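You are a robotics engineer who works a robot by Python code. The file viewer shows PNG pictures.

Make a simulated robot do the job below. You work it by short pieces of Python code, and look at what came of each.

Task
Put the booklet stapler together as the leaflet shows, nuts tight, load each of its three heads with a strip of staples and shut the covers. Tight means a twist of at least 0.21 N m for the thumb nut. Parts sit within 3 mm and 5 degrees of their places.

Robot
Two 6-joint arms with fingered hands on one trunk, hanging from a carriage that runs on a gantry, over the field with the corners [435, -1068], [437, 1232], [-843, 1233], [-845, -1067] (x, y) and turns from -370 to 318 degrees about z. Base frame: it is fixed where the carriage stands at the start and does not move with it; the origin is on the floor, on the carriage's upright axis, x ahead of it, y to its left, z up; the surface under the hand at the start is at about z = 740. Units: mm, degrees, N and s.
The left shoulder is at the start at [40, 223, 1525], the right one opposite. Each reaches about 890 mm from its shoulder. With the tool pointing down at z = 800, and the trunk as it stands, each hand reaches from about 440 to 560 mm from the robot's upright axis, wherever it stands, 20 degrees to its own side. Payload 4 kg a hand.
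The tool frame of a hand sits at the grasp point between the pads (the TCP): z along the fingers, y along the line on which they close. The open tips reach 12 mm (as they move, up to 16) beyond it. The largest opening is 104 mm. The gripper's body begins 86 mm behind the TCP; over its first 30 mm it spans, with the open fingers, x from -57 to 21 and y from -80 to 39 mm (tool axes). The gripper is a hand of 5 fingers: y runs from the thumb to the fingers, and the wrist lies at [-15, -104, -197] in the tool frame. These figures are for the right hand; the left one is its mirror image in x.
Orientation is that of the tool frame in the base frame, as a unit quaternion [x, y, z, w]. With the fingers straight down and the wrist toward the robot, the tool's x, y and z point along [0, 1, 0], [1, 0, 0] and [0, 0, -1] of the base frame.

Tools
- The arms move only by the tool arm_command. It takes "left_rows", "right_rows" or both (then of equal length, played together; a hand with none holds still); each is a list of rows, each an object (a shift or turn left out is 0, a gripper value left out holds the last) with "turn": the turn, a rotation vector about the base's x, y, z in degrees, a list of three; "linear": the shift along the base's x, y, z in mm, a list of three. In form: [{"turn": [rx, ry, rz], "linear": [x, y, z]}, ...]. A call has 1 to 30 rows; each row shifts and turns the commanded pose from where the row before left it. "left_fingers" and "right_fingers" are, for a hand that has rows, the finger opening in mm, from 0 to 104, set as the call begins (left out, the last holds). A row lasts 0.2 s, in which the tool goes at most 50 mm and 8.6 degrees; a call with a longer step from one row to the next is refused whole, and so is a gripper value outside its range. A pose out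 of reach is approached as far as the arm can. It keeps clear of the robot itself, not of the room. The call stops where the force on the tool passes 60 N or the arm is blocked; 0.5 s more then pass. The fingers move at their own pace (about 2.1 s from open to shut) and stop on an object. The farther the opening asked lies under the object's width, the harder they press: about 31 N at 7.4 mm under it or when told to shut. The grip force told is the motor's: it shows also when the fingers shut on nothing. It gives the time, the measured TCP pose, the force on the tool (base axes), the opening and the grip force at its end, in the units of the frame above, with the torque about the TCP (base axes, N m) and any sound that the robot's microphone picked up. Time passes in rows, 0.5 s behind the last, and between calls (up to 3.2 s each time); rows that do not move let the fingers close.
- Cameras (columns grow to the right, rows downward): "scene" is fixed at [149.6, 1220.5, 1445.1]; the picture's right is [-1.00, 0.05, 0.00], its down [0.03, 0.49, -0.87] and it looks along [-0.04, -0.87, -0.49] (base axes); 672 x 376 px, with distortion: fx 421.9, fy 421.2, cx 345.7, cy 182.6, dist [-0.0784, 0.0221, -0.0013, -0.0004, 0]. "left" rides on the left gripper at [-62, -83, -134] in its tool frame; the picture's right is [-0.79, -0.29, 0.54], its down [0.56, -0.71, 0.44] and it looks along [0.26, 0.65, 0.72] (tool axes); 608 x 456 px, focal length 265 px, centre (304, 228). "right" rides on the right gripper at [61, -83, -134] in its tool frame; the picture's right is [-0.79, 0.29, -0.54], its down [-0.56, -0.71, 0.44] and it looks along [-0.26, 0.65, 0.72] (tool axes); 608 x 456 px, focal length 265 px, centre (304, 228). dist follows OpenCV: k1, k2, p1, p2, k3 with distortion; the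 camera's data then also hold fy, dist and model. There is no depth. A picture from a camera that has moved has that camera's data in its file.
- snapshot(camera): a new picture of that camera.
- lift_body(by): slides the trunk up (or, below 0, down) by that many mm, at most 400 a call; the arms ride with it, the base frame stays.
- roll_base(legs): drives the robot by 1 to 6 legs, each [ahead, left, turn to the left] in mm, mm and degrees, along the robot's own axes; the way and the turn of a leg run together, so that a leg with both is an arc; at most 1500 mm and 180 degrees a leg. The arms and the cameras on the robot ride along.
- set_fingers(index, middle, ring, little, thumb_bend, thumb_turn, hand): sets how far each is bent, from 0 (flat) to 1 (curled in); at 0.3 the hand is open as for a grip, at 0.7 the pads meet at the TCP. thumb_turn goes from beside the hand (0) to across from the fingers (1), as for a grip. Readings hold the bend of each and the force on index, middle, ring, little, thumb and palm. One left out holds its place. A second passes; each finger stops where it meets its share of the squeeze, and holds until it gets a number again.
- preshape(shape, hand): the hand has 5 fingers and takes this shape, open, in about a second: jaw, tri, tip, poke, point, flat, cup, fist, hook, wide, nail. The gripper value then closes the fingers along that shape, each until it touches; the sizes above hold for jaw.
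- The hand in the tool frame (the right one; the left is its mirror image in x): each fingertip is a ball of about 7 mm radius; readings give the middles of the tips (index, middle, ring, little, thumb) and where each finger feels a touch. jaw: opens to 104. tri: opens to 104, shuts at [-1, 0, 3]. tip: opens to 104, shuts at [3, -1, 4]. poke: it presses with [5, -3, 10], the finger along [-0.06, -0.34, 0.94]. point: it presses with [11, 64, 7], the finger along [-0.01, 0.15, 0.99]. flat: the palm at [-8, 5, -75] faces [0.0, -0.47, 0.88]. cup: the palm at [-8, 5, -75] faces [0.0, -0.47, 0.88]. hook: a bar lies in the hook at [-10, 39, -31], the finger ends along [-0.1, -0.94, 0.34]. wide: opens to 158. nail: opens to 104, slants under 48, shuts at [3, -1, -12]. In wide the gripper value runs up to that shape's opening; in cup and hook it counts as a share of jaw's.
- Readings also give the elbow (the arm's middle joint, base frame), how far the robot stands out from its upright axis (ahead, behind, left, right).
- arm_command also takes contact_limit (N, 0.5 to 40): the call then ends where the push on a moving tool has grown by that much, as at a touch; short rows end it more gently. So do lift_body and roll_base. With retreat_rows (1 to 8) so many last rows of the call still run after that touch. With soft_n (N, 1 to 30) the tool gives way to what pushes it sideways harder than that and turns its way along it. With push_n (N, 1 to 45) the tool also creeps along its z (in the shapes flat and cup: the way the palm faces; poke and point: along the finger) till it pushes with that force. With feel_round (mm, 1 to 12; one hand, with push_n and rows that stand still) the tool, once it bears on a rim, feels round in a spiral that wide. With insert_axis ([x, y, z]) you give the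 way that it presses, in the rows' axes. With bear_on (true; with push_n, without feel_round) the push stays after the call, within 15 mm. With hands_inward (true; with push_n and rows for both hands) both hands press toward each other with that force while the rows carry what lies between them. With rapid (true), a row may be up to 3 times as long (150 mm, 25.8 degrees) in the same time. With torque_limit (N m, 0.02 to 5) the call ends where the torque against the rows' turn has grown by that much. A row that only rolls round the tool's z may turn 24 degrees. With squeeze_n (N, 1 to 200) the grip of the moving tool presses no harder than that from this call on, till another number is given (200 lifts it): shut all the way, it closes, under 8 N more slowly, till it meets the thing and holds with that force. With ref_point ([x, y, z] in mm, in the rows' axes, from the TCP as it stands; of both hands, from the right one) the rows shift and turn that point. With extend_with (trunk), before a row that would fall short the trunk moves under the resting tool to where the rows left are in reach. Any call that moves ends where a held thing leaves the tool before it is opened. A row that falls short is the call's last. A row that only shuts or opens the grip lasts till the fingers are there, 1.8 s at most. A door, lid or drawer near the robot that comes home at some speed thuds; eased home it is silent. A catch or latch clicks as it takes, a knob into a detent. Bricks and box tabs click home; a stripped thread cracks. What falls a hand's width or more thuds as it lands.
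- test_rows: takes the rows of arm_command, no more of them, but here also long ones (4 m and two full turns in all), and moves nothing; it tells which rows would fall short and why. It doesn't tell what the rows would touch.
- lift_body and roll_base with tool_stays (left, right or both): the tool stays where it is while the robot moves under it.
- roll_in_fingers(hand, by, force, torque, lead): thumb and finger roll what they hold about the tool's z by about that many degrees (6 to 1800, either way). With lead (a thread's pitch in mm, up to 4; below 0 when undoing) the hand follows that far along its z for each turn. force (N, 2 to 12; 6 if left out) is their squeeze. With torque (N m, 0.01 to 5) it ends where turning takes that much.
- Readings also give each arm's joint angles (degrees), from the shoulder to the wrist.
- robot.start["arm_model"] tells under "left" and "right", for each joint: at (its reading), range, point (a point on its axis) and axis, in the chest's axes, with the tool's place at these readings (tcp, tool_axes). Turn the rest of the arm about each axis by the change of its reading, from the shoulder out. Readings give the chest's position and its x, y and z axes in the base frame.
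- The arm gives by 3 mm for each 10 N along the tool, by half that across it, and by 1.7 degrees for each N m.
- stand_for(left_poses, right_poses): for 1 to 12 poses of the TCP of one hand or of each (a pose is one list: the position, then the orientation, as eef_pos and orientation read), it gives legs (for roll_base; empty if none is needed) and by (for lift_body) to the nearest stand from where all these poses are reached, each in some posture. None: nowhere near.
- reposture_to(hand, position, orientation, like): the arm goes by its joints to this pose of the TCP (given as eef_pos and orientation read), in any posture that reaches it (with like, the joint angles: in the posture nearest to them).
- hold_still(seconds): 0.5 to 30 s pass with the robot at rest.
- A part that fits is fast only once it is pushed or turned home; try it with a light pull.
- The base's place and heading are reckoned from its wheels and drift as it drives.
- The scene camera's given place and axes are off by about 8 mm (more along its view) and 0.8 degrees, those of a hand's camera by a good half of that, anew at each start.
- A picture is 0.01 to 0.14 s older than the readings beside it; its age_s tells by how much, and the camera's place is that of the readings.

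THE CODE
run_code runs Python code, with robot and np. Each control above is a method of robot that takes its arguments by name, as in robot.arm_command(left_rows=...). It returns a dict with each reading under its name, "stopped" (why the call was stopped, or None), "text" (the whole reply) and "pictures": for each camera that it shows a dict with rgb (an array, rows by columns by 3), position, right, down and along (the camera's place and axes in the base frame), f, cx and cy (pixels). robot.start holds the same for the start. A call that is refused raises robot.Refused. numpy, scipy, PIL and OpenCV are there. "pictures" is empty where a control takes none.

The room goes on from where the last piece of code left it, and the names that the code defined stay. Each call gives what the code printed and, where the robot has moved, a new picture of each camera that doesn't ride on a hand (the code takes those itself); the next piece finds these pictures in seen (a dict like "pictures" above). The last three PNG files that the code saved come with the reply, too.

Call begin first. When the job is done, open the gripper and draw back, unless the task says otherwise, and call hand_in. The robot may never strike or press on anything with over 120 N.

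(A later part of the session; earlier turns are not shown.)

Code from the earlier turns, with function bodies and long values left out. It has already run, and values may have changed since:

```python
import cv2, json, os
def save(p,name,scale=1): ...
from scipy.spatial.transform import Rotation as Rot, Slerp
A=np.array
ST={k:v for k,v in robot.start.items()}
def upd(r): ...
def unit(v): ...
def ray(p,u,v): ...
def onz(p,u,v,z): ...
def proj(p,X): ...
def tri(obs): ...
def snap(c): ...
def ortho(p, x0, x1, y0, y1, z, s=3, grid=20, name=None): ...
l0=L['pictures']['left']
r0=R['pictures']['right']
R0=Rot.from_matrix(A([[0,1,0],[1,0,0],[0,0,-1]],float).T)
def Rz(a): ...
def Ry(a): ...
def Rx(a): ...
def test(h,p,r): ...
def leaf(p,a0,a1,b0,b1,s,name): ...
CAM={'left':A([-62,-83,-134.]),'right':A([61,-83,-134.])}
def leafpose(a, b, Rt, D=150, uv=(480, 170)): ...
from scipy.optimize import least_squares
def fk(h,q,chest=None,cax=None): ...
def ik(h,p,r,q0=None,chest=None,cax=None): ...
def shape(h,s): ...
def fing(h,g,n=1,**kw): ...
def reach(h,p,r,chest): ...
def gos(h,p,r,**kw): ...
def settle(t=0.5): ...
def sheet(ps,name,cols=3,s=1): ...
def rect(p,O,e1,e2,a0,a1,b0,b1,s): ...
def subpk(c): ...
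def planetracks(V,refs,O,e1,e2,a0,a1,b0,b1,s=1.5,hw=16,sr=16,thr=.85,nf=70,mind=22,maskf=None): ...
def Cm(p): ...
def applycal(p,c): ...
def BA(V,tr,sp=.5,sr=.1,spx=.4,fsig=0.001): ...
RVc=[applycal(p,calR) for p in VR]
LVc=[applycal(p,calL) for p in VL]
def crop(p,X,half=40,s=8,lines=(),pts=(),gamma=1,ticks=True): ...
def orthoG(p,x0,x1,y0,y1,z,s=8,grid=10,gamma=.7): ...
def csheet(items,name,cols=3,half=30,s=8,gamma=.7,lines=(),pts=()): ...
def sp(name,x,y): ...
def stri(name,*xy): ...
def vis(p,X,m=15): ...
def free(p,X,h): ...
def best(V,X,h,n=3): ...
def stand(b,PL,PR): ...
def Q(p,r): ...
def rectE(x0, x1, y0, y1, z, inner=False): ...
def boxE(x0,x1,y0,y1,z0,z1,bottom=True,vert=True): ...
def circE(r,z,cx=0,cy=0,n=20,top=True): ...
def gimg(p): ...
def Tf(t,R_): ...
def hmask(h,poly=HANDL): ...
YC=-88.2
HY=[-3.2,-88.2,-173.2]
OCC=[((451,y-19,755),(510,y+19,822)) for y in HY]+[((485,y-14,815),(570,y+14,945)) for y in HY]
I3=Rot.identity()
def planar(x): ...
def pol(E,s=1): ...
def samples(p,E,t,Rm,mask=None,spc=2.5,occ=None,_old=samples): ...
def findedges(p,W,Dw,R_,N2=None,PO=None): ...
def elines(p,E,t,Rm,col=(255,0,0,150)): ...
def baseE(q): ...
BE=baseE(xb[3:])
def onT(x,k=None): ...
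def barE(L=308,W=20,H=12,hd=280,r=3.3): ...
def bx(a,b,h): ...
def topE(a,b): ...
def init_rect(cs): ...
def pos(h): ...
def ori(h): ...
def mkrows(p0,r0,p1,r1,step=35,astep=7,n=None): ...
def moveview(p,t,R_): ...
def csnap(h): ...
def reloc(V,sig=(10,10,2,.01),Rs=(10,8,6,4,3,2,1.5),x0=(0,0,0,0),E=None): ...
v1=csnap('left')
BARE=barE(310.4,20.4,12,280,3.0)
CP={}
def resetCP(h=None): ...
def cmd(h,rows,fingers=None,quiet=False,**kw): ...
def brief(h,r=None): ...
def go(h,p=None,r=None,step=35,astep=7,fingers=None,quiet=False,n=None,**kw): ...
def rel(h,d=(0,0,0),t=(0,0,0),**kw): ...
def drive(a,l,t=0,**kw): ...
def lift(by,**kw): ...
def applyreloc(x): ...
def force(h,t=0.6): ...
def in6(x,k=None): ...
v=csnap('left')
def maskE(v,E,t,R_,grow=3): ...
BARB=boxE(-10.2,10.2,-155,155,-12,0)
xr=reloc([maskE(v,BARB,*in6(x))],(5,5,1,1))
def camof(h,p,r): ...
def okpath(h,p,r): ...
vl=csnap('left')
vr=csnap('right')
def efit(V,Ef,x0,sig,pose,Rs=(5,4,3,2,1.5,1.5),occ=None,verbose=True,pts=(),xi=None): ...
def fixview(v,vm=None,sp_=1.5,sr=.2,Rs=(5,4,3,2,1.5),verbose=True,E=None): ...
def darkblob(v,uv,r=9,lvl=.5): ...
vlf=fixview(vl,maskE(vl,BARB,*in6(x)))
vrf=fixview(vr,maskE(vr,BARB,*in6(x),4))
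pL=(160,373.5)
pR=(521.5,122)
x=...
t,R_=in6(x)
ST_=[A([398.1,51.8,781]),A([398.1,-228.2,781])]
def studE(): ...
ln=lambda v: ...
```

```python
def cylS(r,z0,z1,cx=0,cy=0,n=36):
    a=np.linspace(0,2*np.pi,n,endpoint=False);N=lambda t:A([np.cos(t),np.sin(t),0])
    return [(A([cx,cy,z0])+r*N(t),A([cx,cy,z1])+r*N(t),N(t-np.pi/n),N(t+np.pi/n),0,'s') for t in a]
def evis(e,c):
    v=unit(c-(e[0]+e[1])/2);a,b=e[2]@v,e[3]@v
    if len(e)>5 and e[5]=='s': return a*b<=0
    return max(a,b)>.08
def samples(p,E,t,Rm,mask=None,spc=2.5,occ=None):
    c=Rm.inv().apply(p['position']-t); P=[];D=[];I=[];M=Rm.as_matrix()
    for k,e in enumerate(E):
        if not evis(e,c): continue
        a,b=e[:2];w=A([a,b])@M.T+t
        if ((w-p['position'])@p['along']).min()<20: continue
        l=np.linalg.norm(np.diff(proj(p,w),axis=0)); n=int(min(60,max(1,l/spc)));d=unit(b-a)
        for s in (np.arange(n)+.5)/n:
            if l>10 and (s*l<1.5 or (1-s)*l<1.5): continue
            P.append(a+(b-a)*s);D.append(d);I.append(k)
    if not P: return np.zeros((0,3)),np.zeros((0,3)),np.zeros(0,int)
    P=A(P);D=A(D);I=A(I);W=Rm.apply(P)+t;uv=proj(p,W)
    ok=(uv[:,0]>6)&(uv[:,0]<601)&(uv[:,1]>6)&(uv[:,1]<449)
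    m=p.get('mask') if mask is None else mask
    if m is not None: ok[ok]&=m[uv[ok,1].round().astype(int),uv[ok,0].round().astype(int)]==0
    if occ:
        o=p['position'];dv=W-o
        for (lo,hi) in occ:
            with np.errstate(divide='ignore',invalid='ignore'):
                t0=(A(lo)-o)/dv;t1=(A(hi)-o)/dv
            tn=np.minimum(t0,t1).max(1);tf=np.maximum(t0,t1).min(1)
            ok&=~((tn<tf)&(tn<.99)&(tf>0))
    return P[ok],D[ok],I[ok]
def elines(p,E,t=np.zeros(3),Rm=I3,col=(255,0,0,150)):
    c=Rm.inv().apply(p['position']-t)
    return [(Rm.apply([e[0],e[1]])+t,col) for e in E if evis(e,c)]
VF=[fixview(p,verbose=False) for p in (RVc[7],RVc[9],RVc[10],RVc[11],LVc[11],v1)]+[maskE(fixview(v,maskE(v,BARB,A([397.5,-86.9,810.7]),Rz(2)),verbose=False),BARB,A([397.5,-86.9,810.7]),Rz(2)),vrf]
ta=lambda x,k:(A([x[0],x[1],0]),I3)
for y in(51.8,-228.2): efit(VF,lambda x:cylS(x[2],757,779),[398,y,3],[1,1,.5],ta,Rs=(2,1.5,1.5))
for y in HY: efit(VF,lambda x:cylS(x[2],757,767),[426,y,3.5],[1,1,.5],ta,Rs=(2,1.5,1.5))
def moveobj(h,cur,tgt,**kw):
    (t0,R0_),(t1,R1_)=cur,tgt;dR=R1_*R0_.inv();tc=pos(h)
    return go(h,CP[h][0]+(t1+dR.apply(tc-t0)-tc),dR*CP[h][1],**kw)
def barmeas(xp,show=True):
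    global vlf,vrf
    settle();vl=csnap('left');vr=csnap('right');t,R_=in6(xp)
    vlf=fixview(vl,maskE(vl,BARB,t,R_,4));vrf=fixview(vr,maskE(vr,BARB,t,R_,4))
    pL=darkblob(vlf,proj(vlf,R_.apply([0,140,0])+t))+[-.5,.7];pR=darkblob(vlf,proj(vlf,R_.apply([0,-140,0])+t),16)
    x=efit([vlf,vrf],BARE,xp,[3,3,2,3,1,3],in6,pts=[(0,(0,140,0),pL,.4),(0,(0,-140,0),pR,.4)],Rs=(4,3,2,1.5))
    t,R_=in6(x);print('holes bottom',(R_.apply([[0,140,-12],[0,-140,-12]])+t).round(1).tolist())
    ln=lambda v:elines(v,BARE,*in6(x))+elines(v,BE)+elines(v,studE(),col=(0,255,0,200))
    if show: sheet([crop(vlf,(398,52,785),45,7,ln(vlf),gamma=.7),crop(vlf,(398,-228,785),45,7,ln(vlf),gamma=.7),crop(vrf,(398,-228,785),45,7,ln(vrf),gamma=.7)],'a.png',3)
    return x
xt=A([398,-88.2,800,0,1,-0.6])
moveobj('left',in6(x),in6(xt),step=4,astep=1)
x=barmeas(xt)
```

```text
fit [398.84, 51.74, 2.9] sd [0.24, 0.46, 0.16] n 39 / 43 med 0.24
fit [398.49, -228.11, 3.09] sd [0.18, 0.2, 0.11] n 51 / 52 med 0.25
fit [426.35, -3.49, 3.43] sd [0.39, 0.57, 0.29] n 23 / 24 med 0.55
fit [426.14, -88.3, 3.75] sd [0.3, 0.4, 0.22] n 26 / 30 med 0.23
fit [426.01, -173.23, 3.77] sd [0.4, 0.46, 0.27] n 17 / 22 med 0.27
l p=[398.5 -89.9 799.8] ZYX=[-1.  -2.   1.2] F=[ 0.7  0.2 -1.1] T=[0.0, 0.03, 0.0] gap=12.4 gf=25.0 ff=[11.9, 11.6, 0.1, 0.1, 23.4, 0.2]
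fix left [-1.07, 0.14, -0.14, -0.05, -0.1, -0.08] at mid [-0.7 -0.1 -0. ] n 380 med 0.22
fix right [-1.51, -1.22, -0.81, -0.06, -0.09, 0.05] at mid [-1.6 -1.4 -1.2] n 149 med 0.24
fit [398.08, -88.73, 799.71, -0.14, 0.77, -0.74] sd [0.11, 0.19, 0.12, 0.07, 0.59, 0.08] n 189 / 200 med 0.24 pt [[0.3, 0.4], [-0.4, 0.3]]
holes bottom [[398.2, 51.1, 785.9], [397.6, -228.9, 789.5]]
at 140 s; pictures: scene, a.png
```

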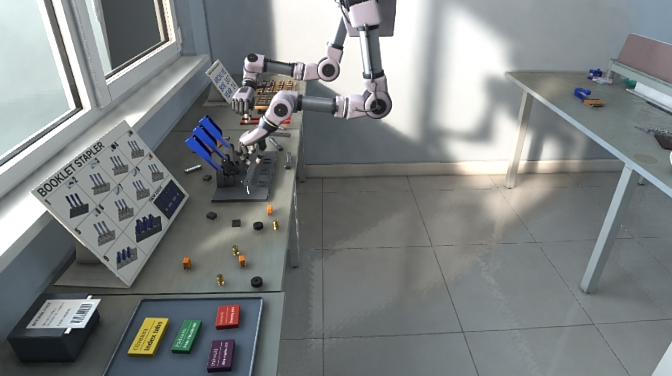

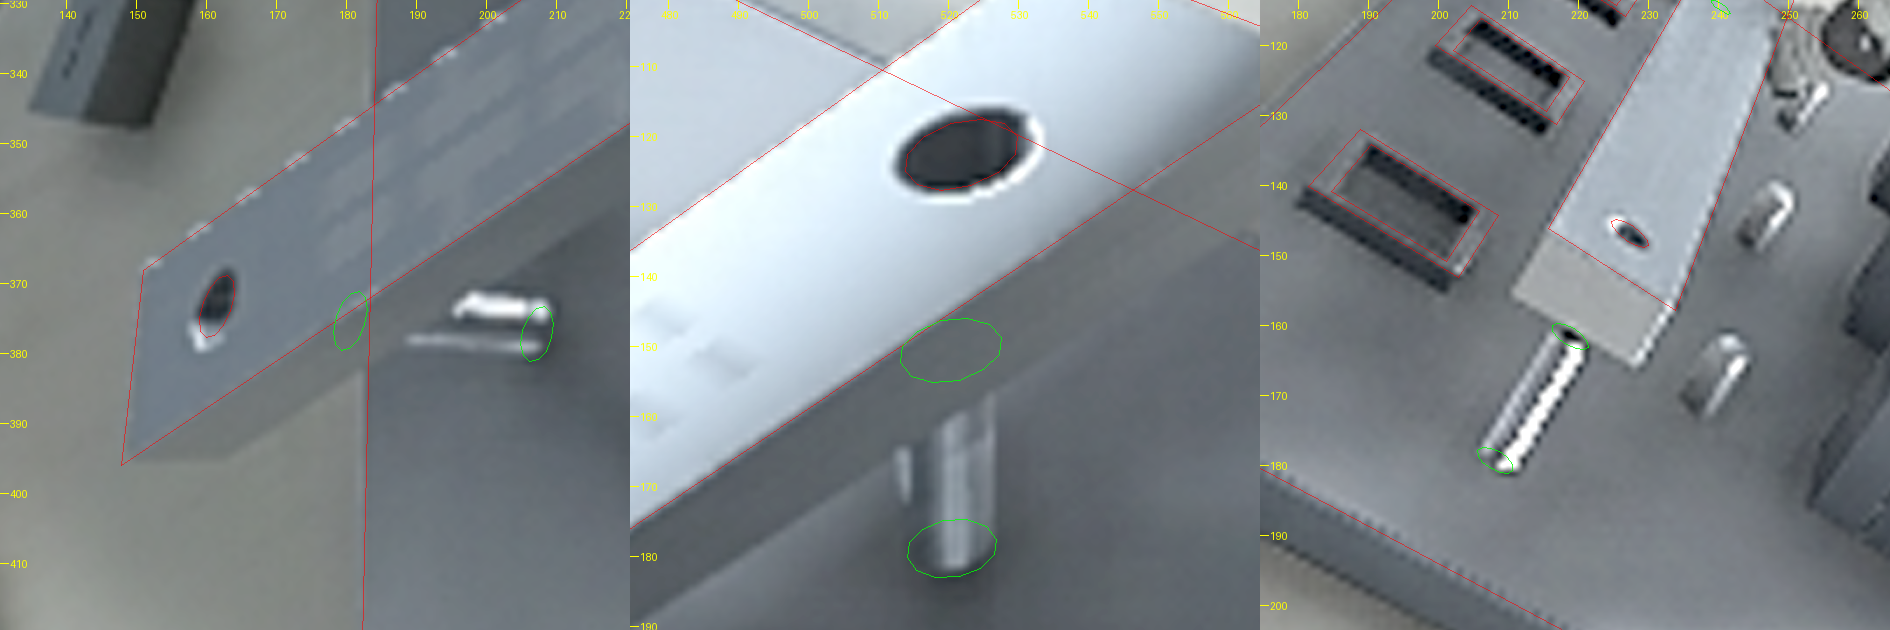

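```python
ST_=[A([398.6,51.8,781]),A([398.4,-228.15,781])]
xt=A([398.6,-88.0,796.5,-0.04,0.7,-0.74])
moveobj('left',in6(x),in6(xt),step=2,astep=1)
x=barmeas(xt,False);print(force('left'))
xt=A([398.6,-88.0,796.5,-0.04,x[4],x[5]])
moveobj('left',in6(x),in6(xt),step=2,astep=1)
for i in range(3): rel('left',[0,0,-1.2],step=.6)
xt[2]-=3.6
x=barmeas(xt);print(force('left'))
```

```text
l p=[397.1 -88.8 796.3] ZYX=[-1.  -2.   1.2] F=[-0.3  0.  -2.4] T=[0.03, 0.02, 0.01] gap=12.4 gf=25.3 ff=[11.9, 11.5, 0.1, 0.0, 23.5, 0.1]
fix left [0.61, -0.45, -0.09, -0.02, -0.2, -0.11] at mid [ 1.3 -0.7  0.2] n 388 med 0.22
fix right [-1.54, -1.23, -0.8, -0.06, -0.08, 0.02] at mid [-1.5 -1.4 -1.2] n 151 med 0.23
fit [397.72, -87.72, 796.3, 0.53, 0.89, -0.69] sd [0.11, 0.19, 0.13, 0.07, 0.58, 0.08] n 190 / 201 med 0.26 pt [[0.3, 0.4], [-0.3, 0.3]]
holes bottom [[396.2, 52.1, 782.6], [398.9, -227.8, 786.0]]
(array([-0.1, -0.2, -2.2]), array([-0., -0.,  0.]))
l p=[398.7 -88.9 797.1] ZYX=[-1.4 -1.9  1.3] F=[-0.3  0.2 -1.6] T=[0.0, 0.0, 0.01] gap=12.4 gf=25.5 ff=[12.2, 11.1, 0.0, 0.1, 23.5, 0.0]
l p=[398.1 -89.1 794.6] ZYX=[-1.4 -2.1  1.3] F=[ 0.2 -0.4 -2. ] T=[0.0, 0.01, -0.03] gap=12.4 gf=25.2 ff=[12.2, 11.2, 0.1, 0.0, 23.4, 0.1]
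l p=[398.7 -89.9 794. ] ZYX=[-1.4 -2.1  1.3] F=[ 0.4  0.2 -2.4] T=[0.0, 0.01, 0.0] gap=12.4 gf=25.2 ff=[12.3, 11.2, 0.0, 0.1, 23.6, 0.0]
l p=[398.6 -90.2 793. ] ZYX=[-1.4 -2.1  1.3] F=[-0.4 -0.3 -0.7] T=[0.0, 0.02, -0.01] gap=12.4 gf=25.0 ff=[12.3, 11.1, 0.0, 0.0, 23.4, 0.1]
fix left [-1.47, 0.11, -1.79, 0.04, -0.07, -0.06] at mid [-1.2  0.1 -1.6] n 397 med 0.23
fix right [-1.57, -1.2, -0.8, -0.07, -0.09, 0.02] at mid [-1.5 -1.4 -1.3] n 153 med 0.24
fit [399.0, -88.51, 792.93, 0.07, 0.94, -0.7] sd [0.11, 0.19, 0.13, 0.07, 0.58, 0.08] n 186 / 201 med 0.25 pt [[0.2, 0.4], [-0.3, 0.2]]
holes bottom [[398.6, 51.3, 779.2], [399.0, -228.6, 782.6]]
(array([ 0.4,  0.2, -1.8]), array([0., 0., 0.]))
at 146 s; pictures: scene, a.png
```

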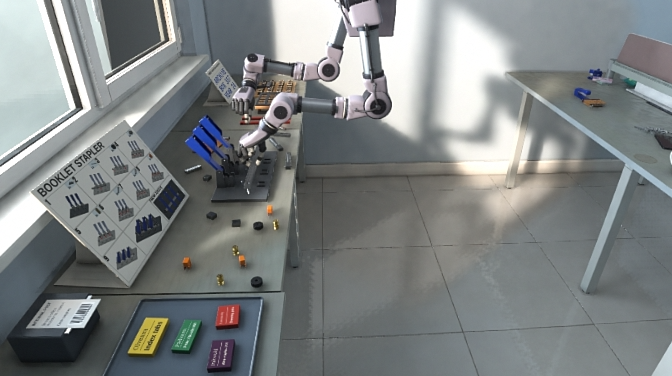

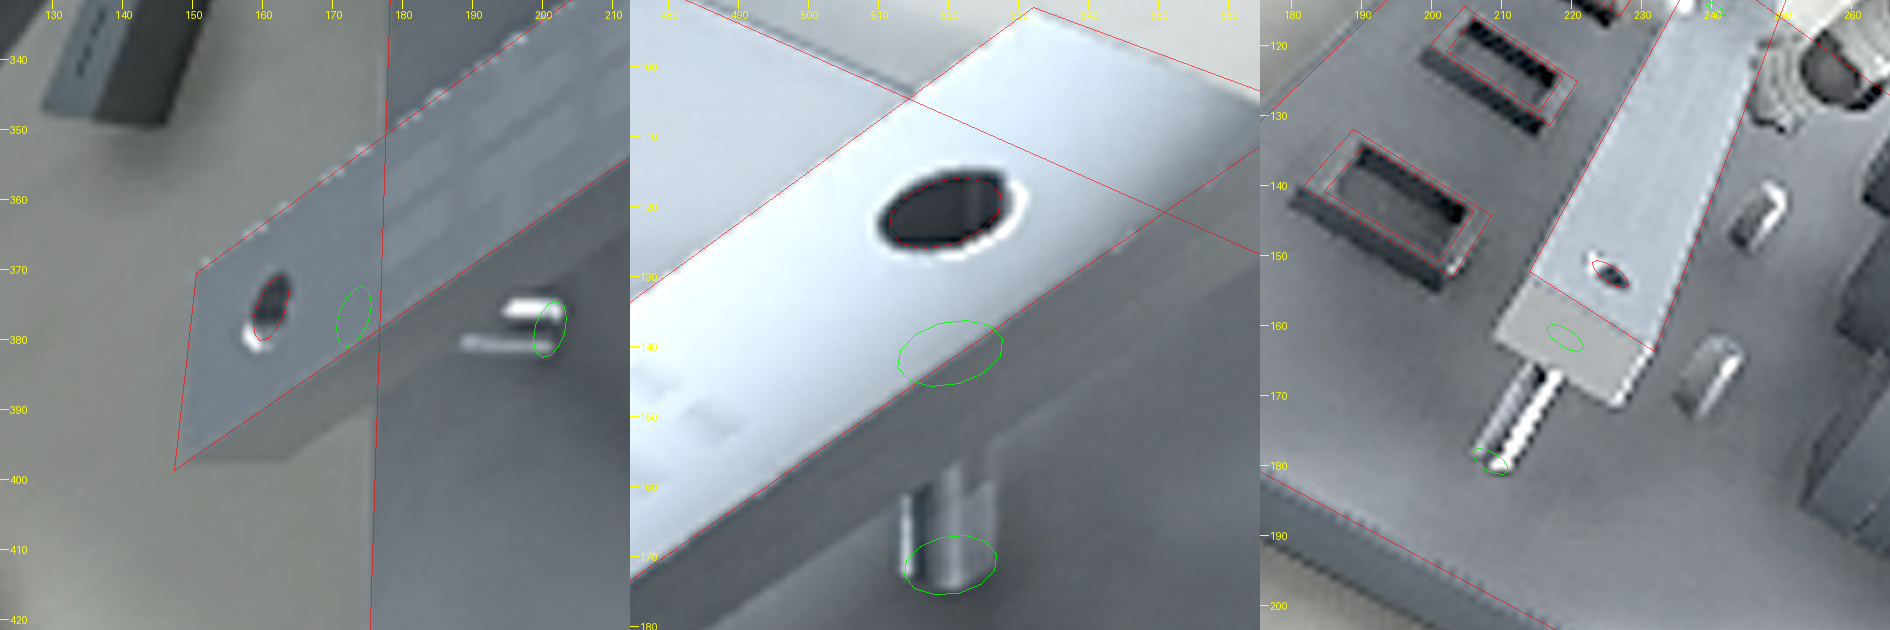

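```python
rel('left',[-0.25,0.3,0],[0,0,-0.1],quiet=True)
for i in range(3): rel('left',[0,0,-1.5],step=.75)
xt=x.copy();xt[2]-=4.5
x=barmeas(xt);print(force('left'))
```

```text
l p=[397.8 -89.9 792.5] ZYX=[-1.4 -2.1  1.3] F=[ 0.2  0.2 -1.6] T=[0.01, 0.01, -0.01] gap=12.4 gf=24.8 ff=[12.4, 11.2, 0.1, 0.0, 23.5, 0.0]
l p=[399.4 -90.4 790.3] ZYX=[-1.4 -2.1  1.3] F=[ 1.   0.  -1.7] T=[0.05, -0.02, -0.01] gap=12.4 gf=25.0 ff=[12.2, 11.1, 0.1, 0.0, 23.4, 0.1]
l p=[398.  -88.9 786.9] ZYX=[-1.4 -1.8  1.4] F=[-1.1  0.2 -1.7] T=[-0.02, 0.01, -0.06] gap=12.5 gf=25.2 ff=[11.5, 11.5, 0.0, 0.1, 23.7, 0.0]
fix left [-0.52, -0.48, 0.26, 0.05, -0.14, -0.06] at mid [-0.1 -0.4  0.5] n 413 med 0.19
fix right [-1.59, -1.16, -0.78, -0.07, -0.09, 0.02] at mid [-1.5 -1.4 -1.3] n 156 med 0.25
fit [398.54, -88.58, 787.66, 0.17, 0.48, -0.47] sd [0.11, 0.19, 0.13, 0.07, 0.58, 0.08] n 190 / 205 med 0.27 pt [[0.2, 0.4], [-0.1, 0.3]]
holes bottom [[398.0, 51.3, 774.5], [398.9, -228.7, 776.8]]
(array([-1.2,  1.1, -1.9]), array([ 0.,  0., -0.]))
at 150 s; pictures: scene, a.png
```

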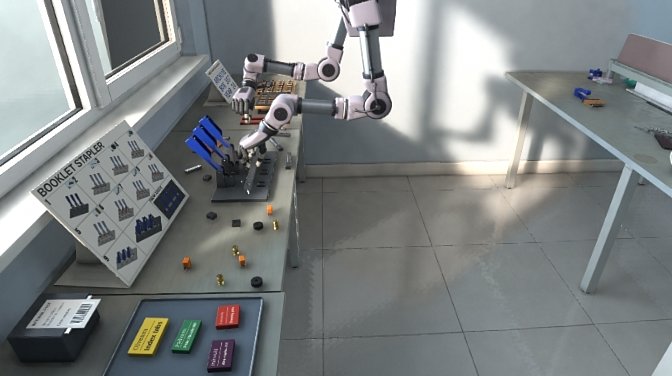

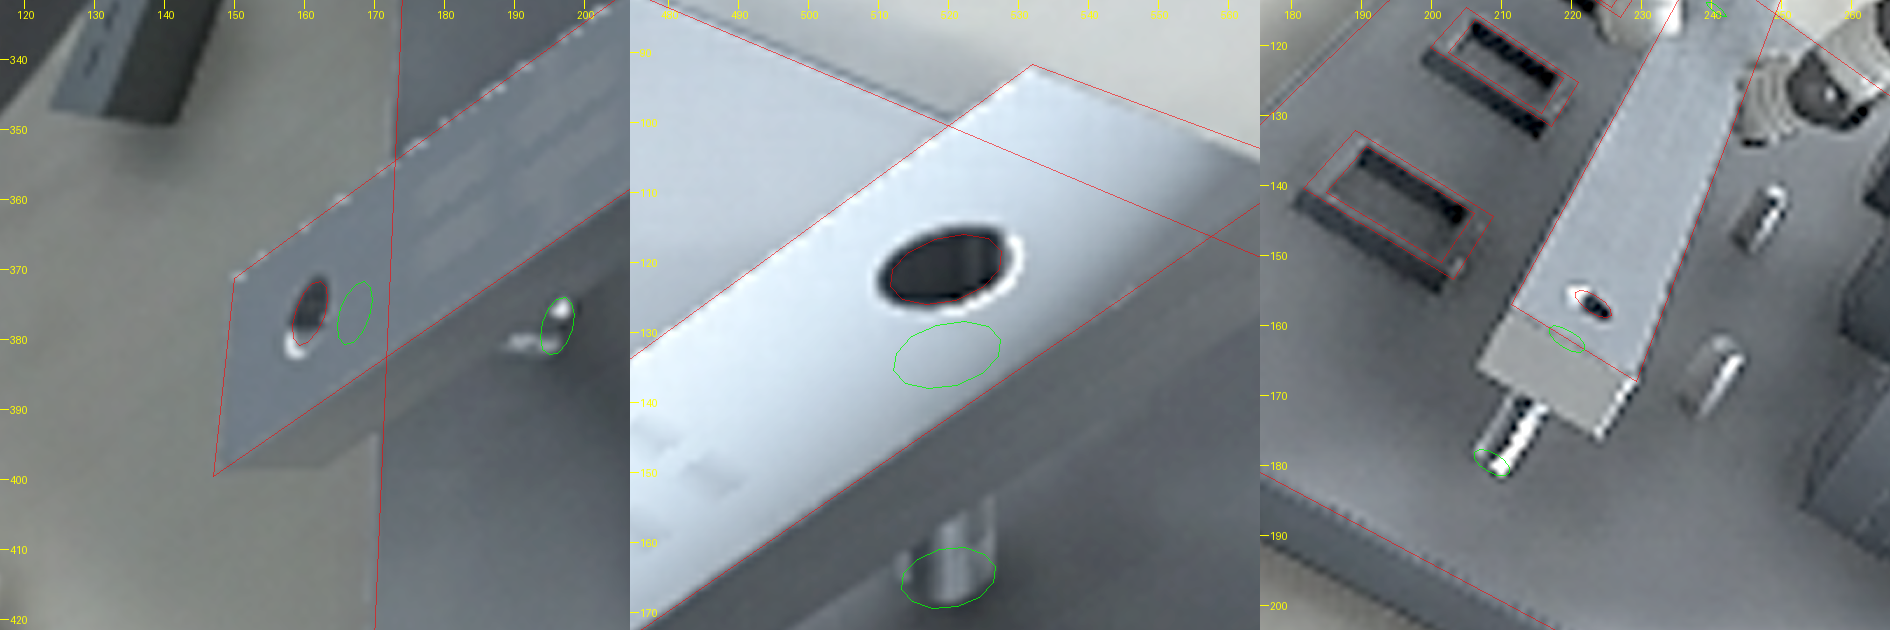

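```python
rel('left',[-0.2,0.3,0],[0.4,0,0],quiet=True)
r=rel('left',[0,0,-22],step=1.5,contact_limit=3)
xt=x.copy();xt[2]=pos('left')[2]
x=barmeas(xt);print(force('left'));print(ST['left_fingertips'])
```

```text
l p=[399.7 -88.5 769. ] ZYX=[-1.6 -1.8  1.9] F=[ 0.8  0.9 -1.9] T=[-0.02, 0.03, -0.02] gap=12.5 gf=25.2 ff=[12.4, 12.1, 0.1, 0.0, 26.4, 0.0] STOP:stopped in row 15 (left hand): the force on the tool changed by as much as was asked; the commanded pose now lies on the row's line, as far along as t
fix left [-1.42, 0.32, -0.15, -0.02, -0.18, -0.08] at mid [-0.9  0.1  0.1] n 436 med 0.23
fix right [-0.15, -0.44, 0.48, 0.15, -0.23, -0.07] at mid [ 1.  -0.   1.6] n 171 med 0.26
fit [396.83, -84.58, 764.3, 1.14, 0.76, -2.06] sd [0.16, 0.26, 0.2, 0.11, 0.85, 0.13] n 85 / 207 med 0.59 pt [[-0.2, -0.2], [-0.2, -0.1]]
holes bottom [[393.8, 54.9, 747.3], [399.5, -224.9, 757.3]]
(array([ 2.9, -1. ,  0.5]), array([ 0.,  0., -0.]))
[[-7.6, 13.1, 2.9], [10.3, 12.3, 3.8], [27.3, -3.8, -66.3], [42.6, -7.1, -70.5], [-0.6, -16.4, 2.5]]
at 155 s; pictures: scene, a.png
```

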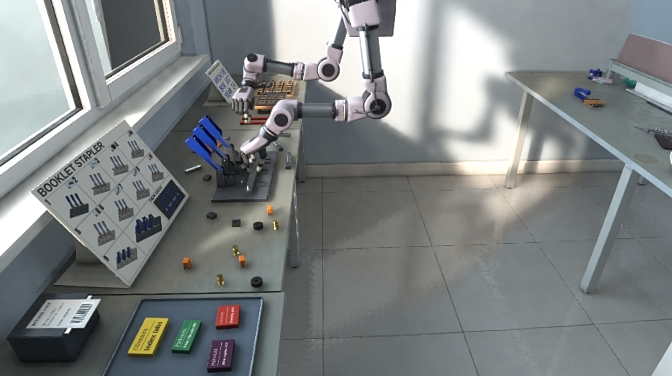

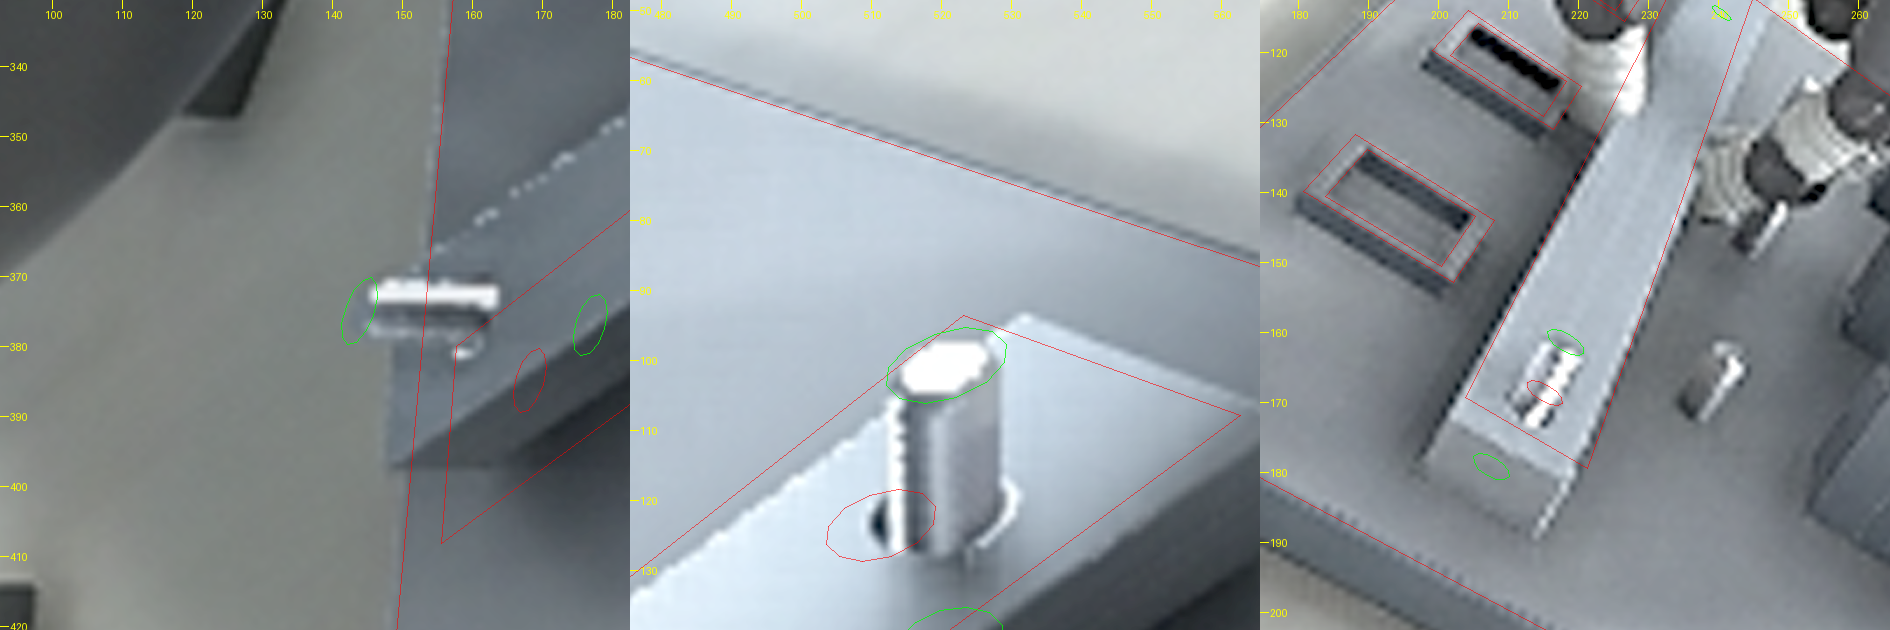

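```python
rel('left',[0,0,2],step=1)
fing('left',23,4)
rel('left',[0,0,15],step=4)
rel('left',[-10,0,45],step=15)
settle();vl=csnap('left');vr=csnap('right')
t,R_=A([398.5,-88.2,766.5]),I3
vlf=fixview(vl,maskE(vl,BARB,t,R_,3));vrf=fixview(vr,maskE(vr,BARB,t,R_,3))
BARO=rectE(-10.2,10.2,-155.2,155.2,0)
x=efit([vlf,vrf],BARO,[*t,0,0,0],[1,1,3,1,1,1],in6,Rs=(3,2,1.5))
sheet([crop(vlf,(350,250),228,2,elines(vlf,BARO,*in6(x))+elines(vlf,BE),gamma=.7),crop(vrf,(398,-150,770),57,8,elines(vrf,BARO,*in6(x)),gamma=.7)],'a.png',2)
```

```text
l p=[397.8 -88.4 770. ] ZYX=[-1.5 -2.1  2. ] F=[-0.3 -0.4 -1.2] T=[-0.02, -0.02, -0.03] gap=12.6 gf=24.9 ff=[12.4, 11.9, 0.0, 0.0, 24.4, 0.0]
l p=[398.8 -88.  771.2] ZYX=[-1.5 -2.1  2. ] F=[-0.3  0.   1.4] T=[0.03, 0.02, 0.02] gap=19.5 gf=2.3 ff=[0.4, 0.2, 0.0, 0.0, 1.5, 0.1]
l p=[398.8 -88.3 784.7] ZYX=[-1.5 -2.1  2. ] F=[ 0.4 -0.1 -0.1] T=[0.0, -0.01, 0.02] gap=23.8 gf=0.1 ff=[0.0, 0.0, 0.0, 0.0, 0.0, 0.0]
l p=[387.9 -88.8 831.1] ZYX=[-1.5 -2.1  2. ] F=[ 0.3  0.2 -1.2] T=[0.03, 0.03, 0.0] gap=23.8 gf=0.1 ff=[0.1, 0.0, 0.1, 0.1, 0.0, 0.0]
fix left [-0.4, -0.03, -0.36, -0.05, -0.1, -0.06] at mid [-0.  -0.3 -0.2] n 385 med 0.24
fix right [-0.06, 0.07, 0.6, 0.09, -0.18, -0.06] at mid [0.9 0.3 1.3] n 176 med 0.24
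fit [399.25, -87.58, 766.83, -0.04, -0.2, -0.11] sd [0.15, 0.23, 0.28, 0.08, 0.71, 0.13] n 169 / 170 med 0.2
at 161 s; pictures: scene, a.png
```

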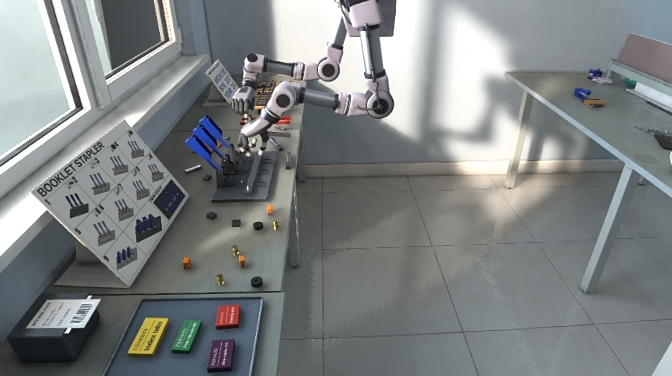

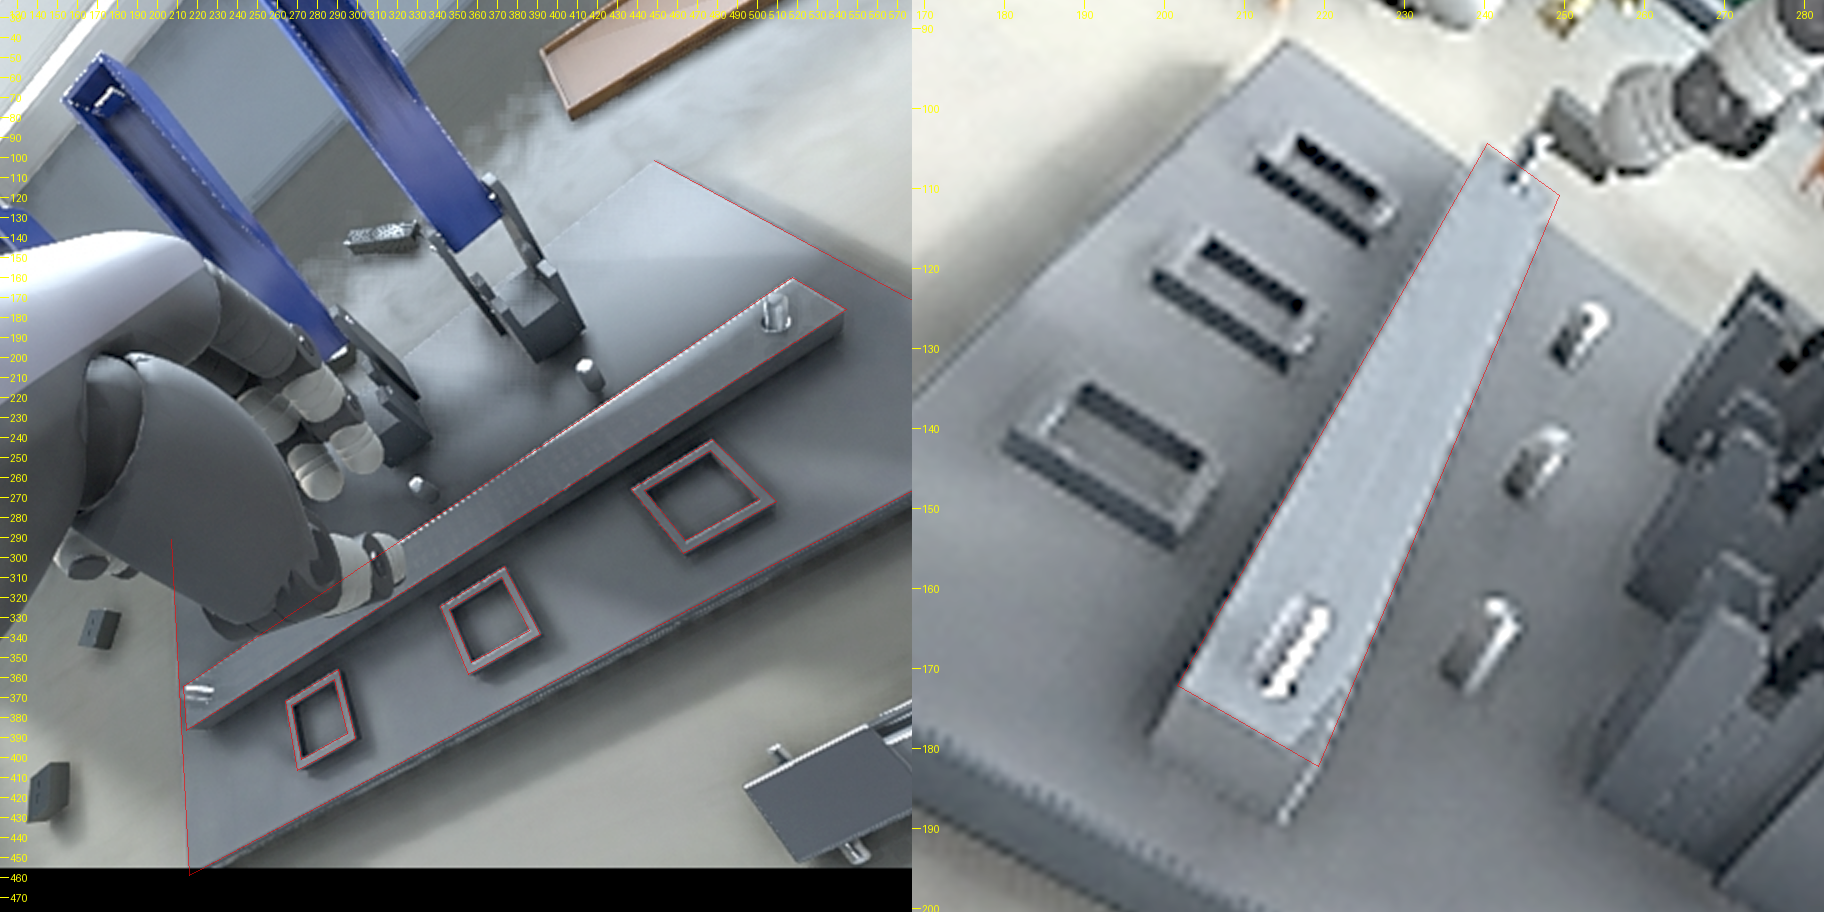

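```python
gos('right',[440,-560,900],Rz(50)*R0)
gos('left',[370,100,850],Rz(-15)*R0)
shape('left','tip');fing('left',42,3)
print(ST['left_fingertips'])
gos('left',[335,250,810],Rz(-20)*R0);settle();va=csnap('left')
gos('left',[347.5,231,790],Rz(-40)*R0);settle();vb=csnap('left')
def nutE(r=13,h=16,rh=3.3): return circE(r,0,n=24)+cylS(r,-h,0)+circE(r,-h,n=24,top=False)+pol(circE(rh,0,n=12),-1)
tr3=lambda x,k=None:(A(x[:3]),I3)
x=efit([va,vb,LVc[10],LVc[11],LVc[9]],lambda x:nutE(x[3],x[4],x[5]),[347.5,228,757,13,16,3.3],[3,3,2,2,3,1],tr3,Rs=(5,4,3,2,1.5))
NE=nutE(*x[3:])
for v in(va,vb): efit([v],NE,x[:3],[3,3,.3],tr3)
sheet([crop(v,x[:3],45,7,elines(v,NE,*tr3(x)),gamma=.7) for v in(va,vb,LVc[9])],'a.png',3)
```

```text
r p=[ 441.9 -559.8  901.7] ZYX=[49.8  0.2  0.2] F=[-0.7  0.3  0.2] T=[-0.04, -0.02, -0.01] gap=19.9 gf=0.0 ff=[0.0, 0.1, 0.1, 0.1, 0.1, 0.1]
l p=[368.6  98.8 847.4] ZYX=[-15.1   0.2  -0.3] F=[-0.5 -0.8  0.1] T=[-0.02, 0.0, 0.0] gap=23.9 gf=0.1 ff=[0.0, 0.0, 0.0, 0.0, 0.1, 0.1]
l p=[368.7  98.6 847.5] ZYX=[-15.1   0.2  -0. ] F=[0.6 0.  0.3] T=[-0.02, 0.02, -0.02] gap=41.7 gf=0.0 ff=[0.0, 0.0, 0.1, 0.0, 0.1, 0.1]
[[-7.8, 27.4, 3.8], [10.5, -4.1, -47.9], [26.2, -6.9, -54.9], [41.9, -10.8, -62.1], [-0.1, -29.2, 2.6]]
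l p=[335.6 249.2 808.3] ZYX=[-19.9  -0.3   0.1] F=[ 0.2  0.5 -0.4] T=[0.02, -0.05, -0.03] gap=41.9 gf=0.1 ff=[0.0, 0.0, 0.0, 0.0, 0.0, 0.1]
l p=[347.2 231.9 790.5] ZYX=[-39.9  -0.1   0.2] F=[0.3 0.5 0. ] T=[-0.04, -0.01, -0.01] gap=41.9 gf=0.1 ff=[0.0, 0.0, 0.1, 0.0, 0.0, 0.0]
fit [346.35, 227.7, 756.8, 13.62, 10.6, 3.12] sd [0.18, 0.12, 0.35, 0.1, 0.54, 0.18] n 194 / 236 med 0.44
fit [346.2, 227.93, 756.76] sd [0.26, 0.18, 0.3] n 50 / 50 med 0.24
fit [346.02, 227.45, 756.79] sd [0.24, 0.21, 0.3] n 39 / 39 med 0.21
at 171 s; pictures: scene, a.png
```

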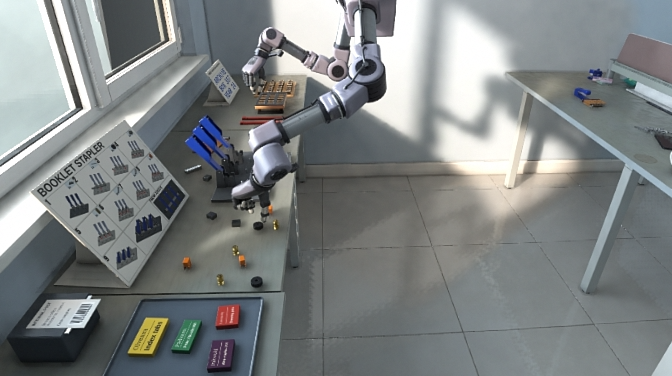

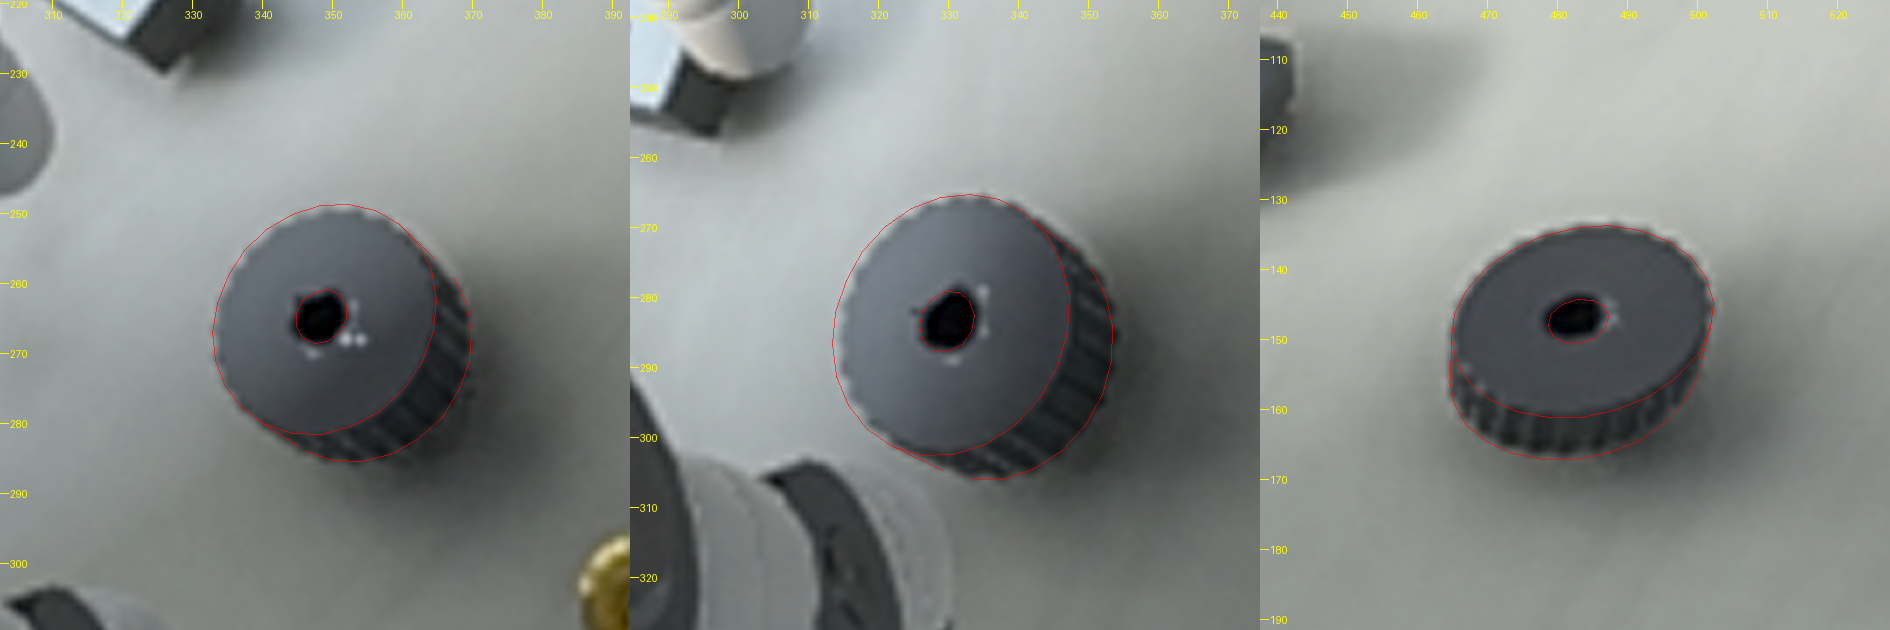

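```python
def tcp_for(X,r,g): return A(X,float)-r.apply(g)
Rg=Rz(-40)*R0; G=A([-3.7,-0.9,3.3])
pg=tcp_for([346.1,227.6,751.5],Rg,G)
go('left',pg+[0,0,14],Rg,step=12)
go('left',pg,Rg,step=3,contact_limit=3)
fing('left',0,8,squeeze_n=10)
print(ST['left_fingertips'])
rel('left',[0,0,25],step=5);settle();v=csnap('left')
# in-hand fit: object pose in the tool frame
HL2=A([[0,160],[170,135],[225,130],[265,165],[305,215],[316,238],[312,255],[290,262],[283,270],[292,286],[310,286],[326,296],[328,312],[305,335],[245,356],[150,345],[0,456]])
v['mask']=hmask('left',HL2)
c=v['tcp']+v['R'].apply(G)+[0,0,5.3]
x=efit([v],NE,[*c,0,0,0],[2,2,.7,.01,5,5],in6)
print('in tool',v['R'].inv().apply(x[:3]-v['tcp']))
crop(v,x[:3],50,8,elines(v,NE,*in6(x)),gamma=.7).save('a.png')
```

```text
l p=[349.  229.6 769.1] ZYX=[-39.8  -0.2   0.1] F=[-0.1 -0.1 -0.6] T=[0.01, 0.0, 0.0] gap=41.9 gf=0.1 ff=[0.0, 0.0, 0.0, 0.0, 0.0, 0.0]
l p=[349.6 230.  755.3] ZYX=[-40.1   0.   -0.1] F=[-1.   0.1 -0.4] T=[0.03, -0.01, -0.01] gap=41.9 gf=0.0 ff=[0.0, 0.1, 0.0, 0.0, 0.0, 0.1]
l p=[349.8 230.  755.4] ZYX=[-40.1   0.   -0.1] F=[-0.6  0.  -0.2] T=[0.01, -0.01, -0.02] gap=20.9 gf=10.0 ff=[8.9, 0.1, 0.0, 0.0, 8.9, 0.0]
[[-6.7, 15.8, 3.9], [9.9, -1.9, -58.2], [26.7, -4.8, -65.8], [43.1, -8.0, -69.8], [0.7, -19.1, 2.3]]
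l p=[349.8 231.3 782. ] ZYX=[-40.1   0.2  -0.1] F=[ 0.2 -0.3  0.1] T=[-0.03, 0.01, 0.02] gap=21.6 gf=10.5 ff=[8.8, 0.1, 0.0, 0.0, 8.9, 0.0]
fit [345.17, 229.71, 783.51, -0.0, 2.27, 0.94] sd [0.47, 0.23, 0.63, 0.01, 1.22, 2.57] n 43 / 44 med 0.22
in tool [-4.2 -2.5 -1.5]
at 178 s; pictures: scene, a.png
```

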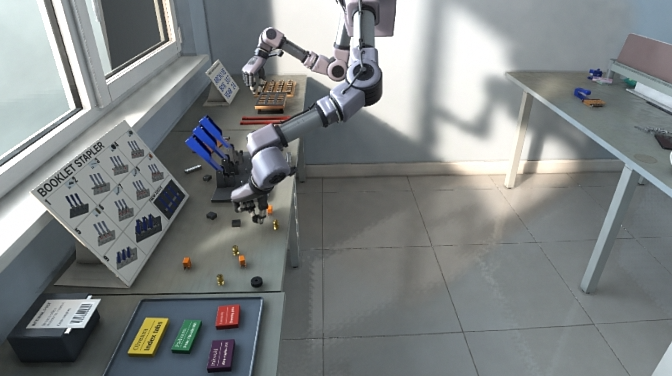

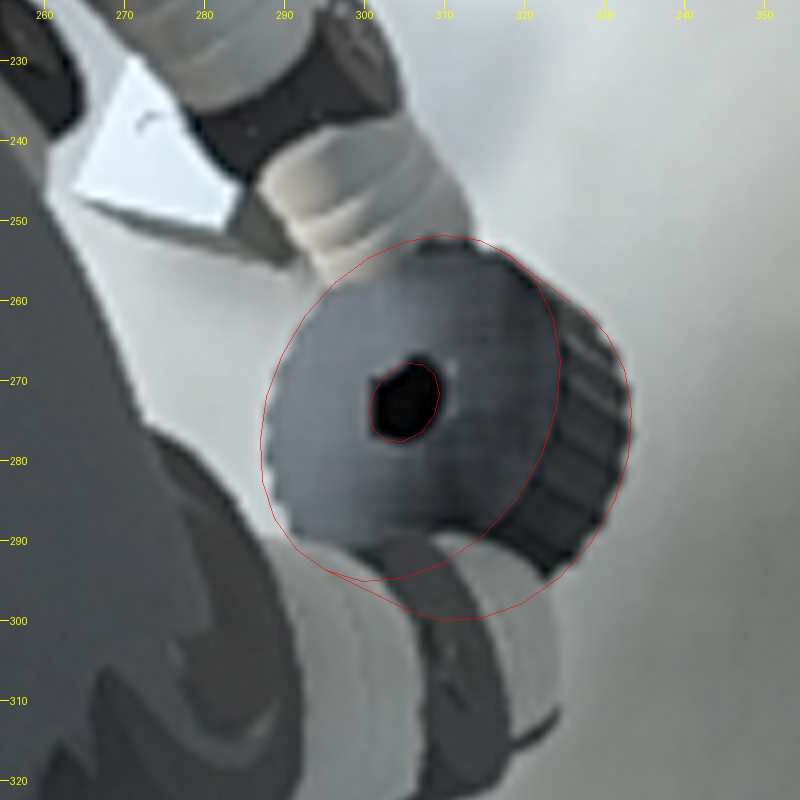

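```python
gos('left',[350,200,830],Rz(-25)*R0,step=20)
Rg=Rz(0)*R0;GN=A([-4.2,-2.4,-1.5])
gos('left',tcp_for([398.6,51.8,825],Rg,GN),Rg,step=20)
go('left',tcp_for([398.6,51.8,801],Rg,GN),Rg,step=6)
BE0=BE
BARP=[(e[0]+[398.8,-88.0,766.7],e[1]+[398.8,-88.0,766.7],e[2],e[3],0) for e in BARO]
OCC.append(((388,-244,755),(409,68,766.4)))
def nutmeas(h,GN,stud,tilt=(0,0),show=True):
    settle();v=csnap(h);v['mask']=hmask(h,HL2);c=v['tcp']+v['R'].apply(GN)
    vf=fixview(v,maskE(v,NE,c,I3,3),Rs=(4,3,2,1.5))
    c=vf['tcp']+vf['R'].apply(GN)
    x=efit([vf],NE,[*c,0,*tilt],[2,2,.4,.01,2,2],in6,Rs=(3,2,1.5))
    t,R_=in6(x);b=R_.apply([0,0,-16])+t
    print('in tool',vf['R'].inv().apply(x[:3]-vf['tcp']),'bottom-stud',b-stud,'top-stud',t-stud)
    ln=elines(vf,NE,*in6(x))+elines(vf,BE)+elines(vf,studE(),col=(0,255,0,200))
    if show: sheet([crop(vf,x[:3],50,8,ln,gamma=.7),crop(vf,(360,250),200,2,ln,gamma=.7)],'a.png',2)
    return x,vf
x,vf=nutmeas('left',GN,ST_[0])
```

```text
l p=[352.2 199.8 830.8] ZYX=[-25.   -0.1  -0.1] F=[-0.7  1.  -0.1] T=[0.0, 0.01, -0.01] gap=21.6 gf=10.3 ff=[8.7, 0.0, 0.1, 0.0, 8.6, 0.0]
l p=[399.6  54.8 823.2] ZYX=[-0.1  0.2 -0.2] F=[-0.1 -0.7 -0.8] T=[-0.02, 0.01, -0.02] gap=21.6 gf=9.8 ff=[8.7, 0.0, 0.0, 0.0, 8.7, 0.1]
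l p=[400.7  55.7 799.6] ZYX=[-0.2  0.2 -0.3] F=[ 0.2  0.4 -0.5] T=[0.01, -0.03, 0.0] gap=21.6 gf=10.4 ff=[8.7, 0.0, 0.0, 0.0, 8.7, 0.0]
fix left [0.05, -0.21, 0.02, 0.17, -0.04, -0.07] at mid [ 0.1  0.2 -0.2] n 267 med 0.25
fit [400.29, 52.45, 801.07, 0.0, 1.11, -0.95] sd [0.3, 0.21, 0.38, 0.01, 1.43, 1.32] n 45 / 47 med 0.23
in tool [-3.4 -0.1 -1.5] bottom-stud [1.4 0.4 4.1] top-stud [ 1.7  0.6 20.1]
at 183 s; pictures: scene, a.png
```

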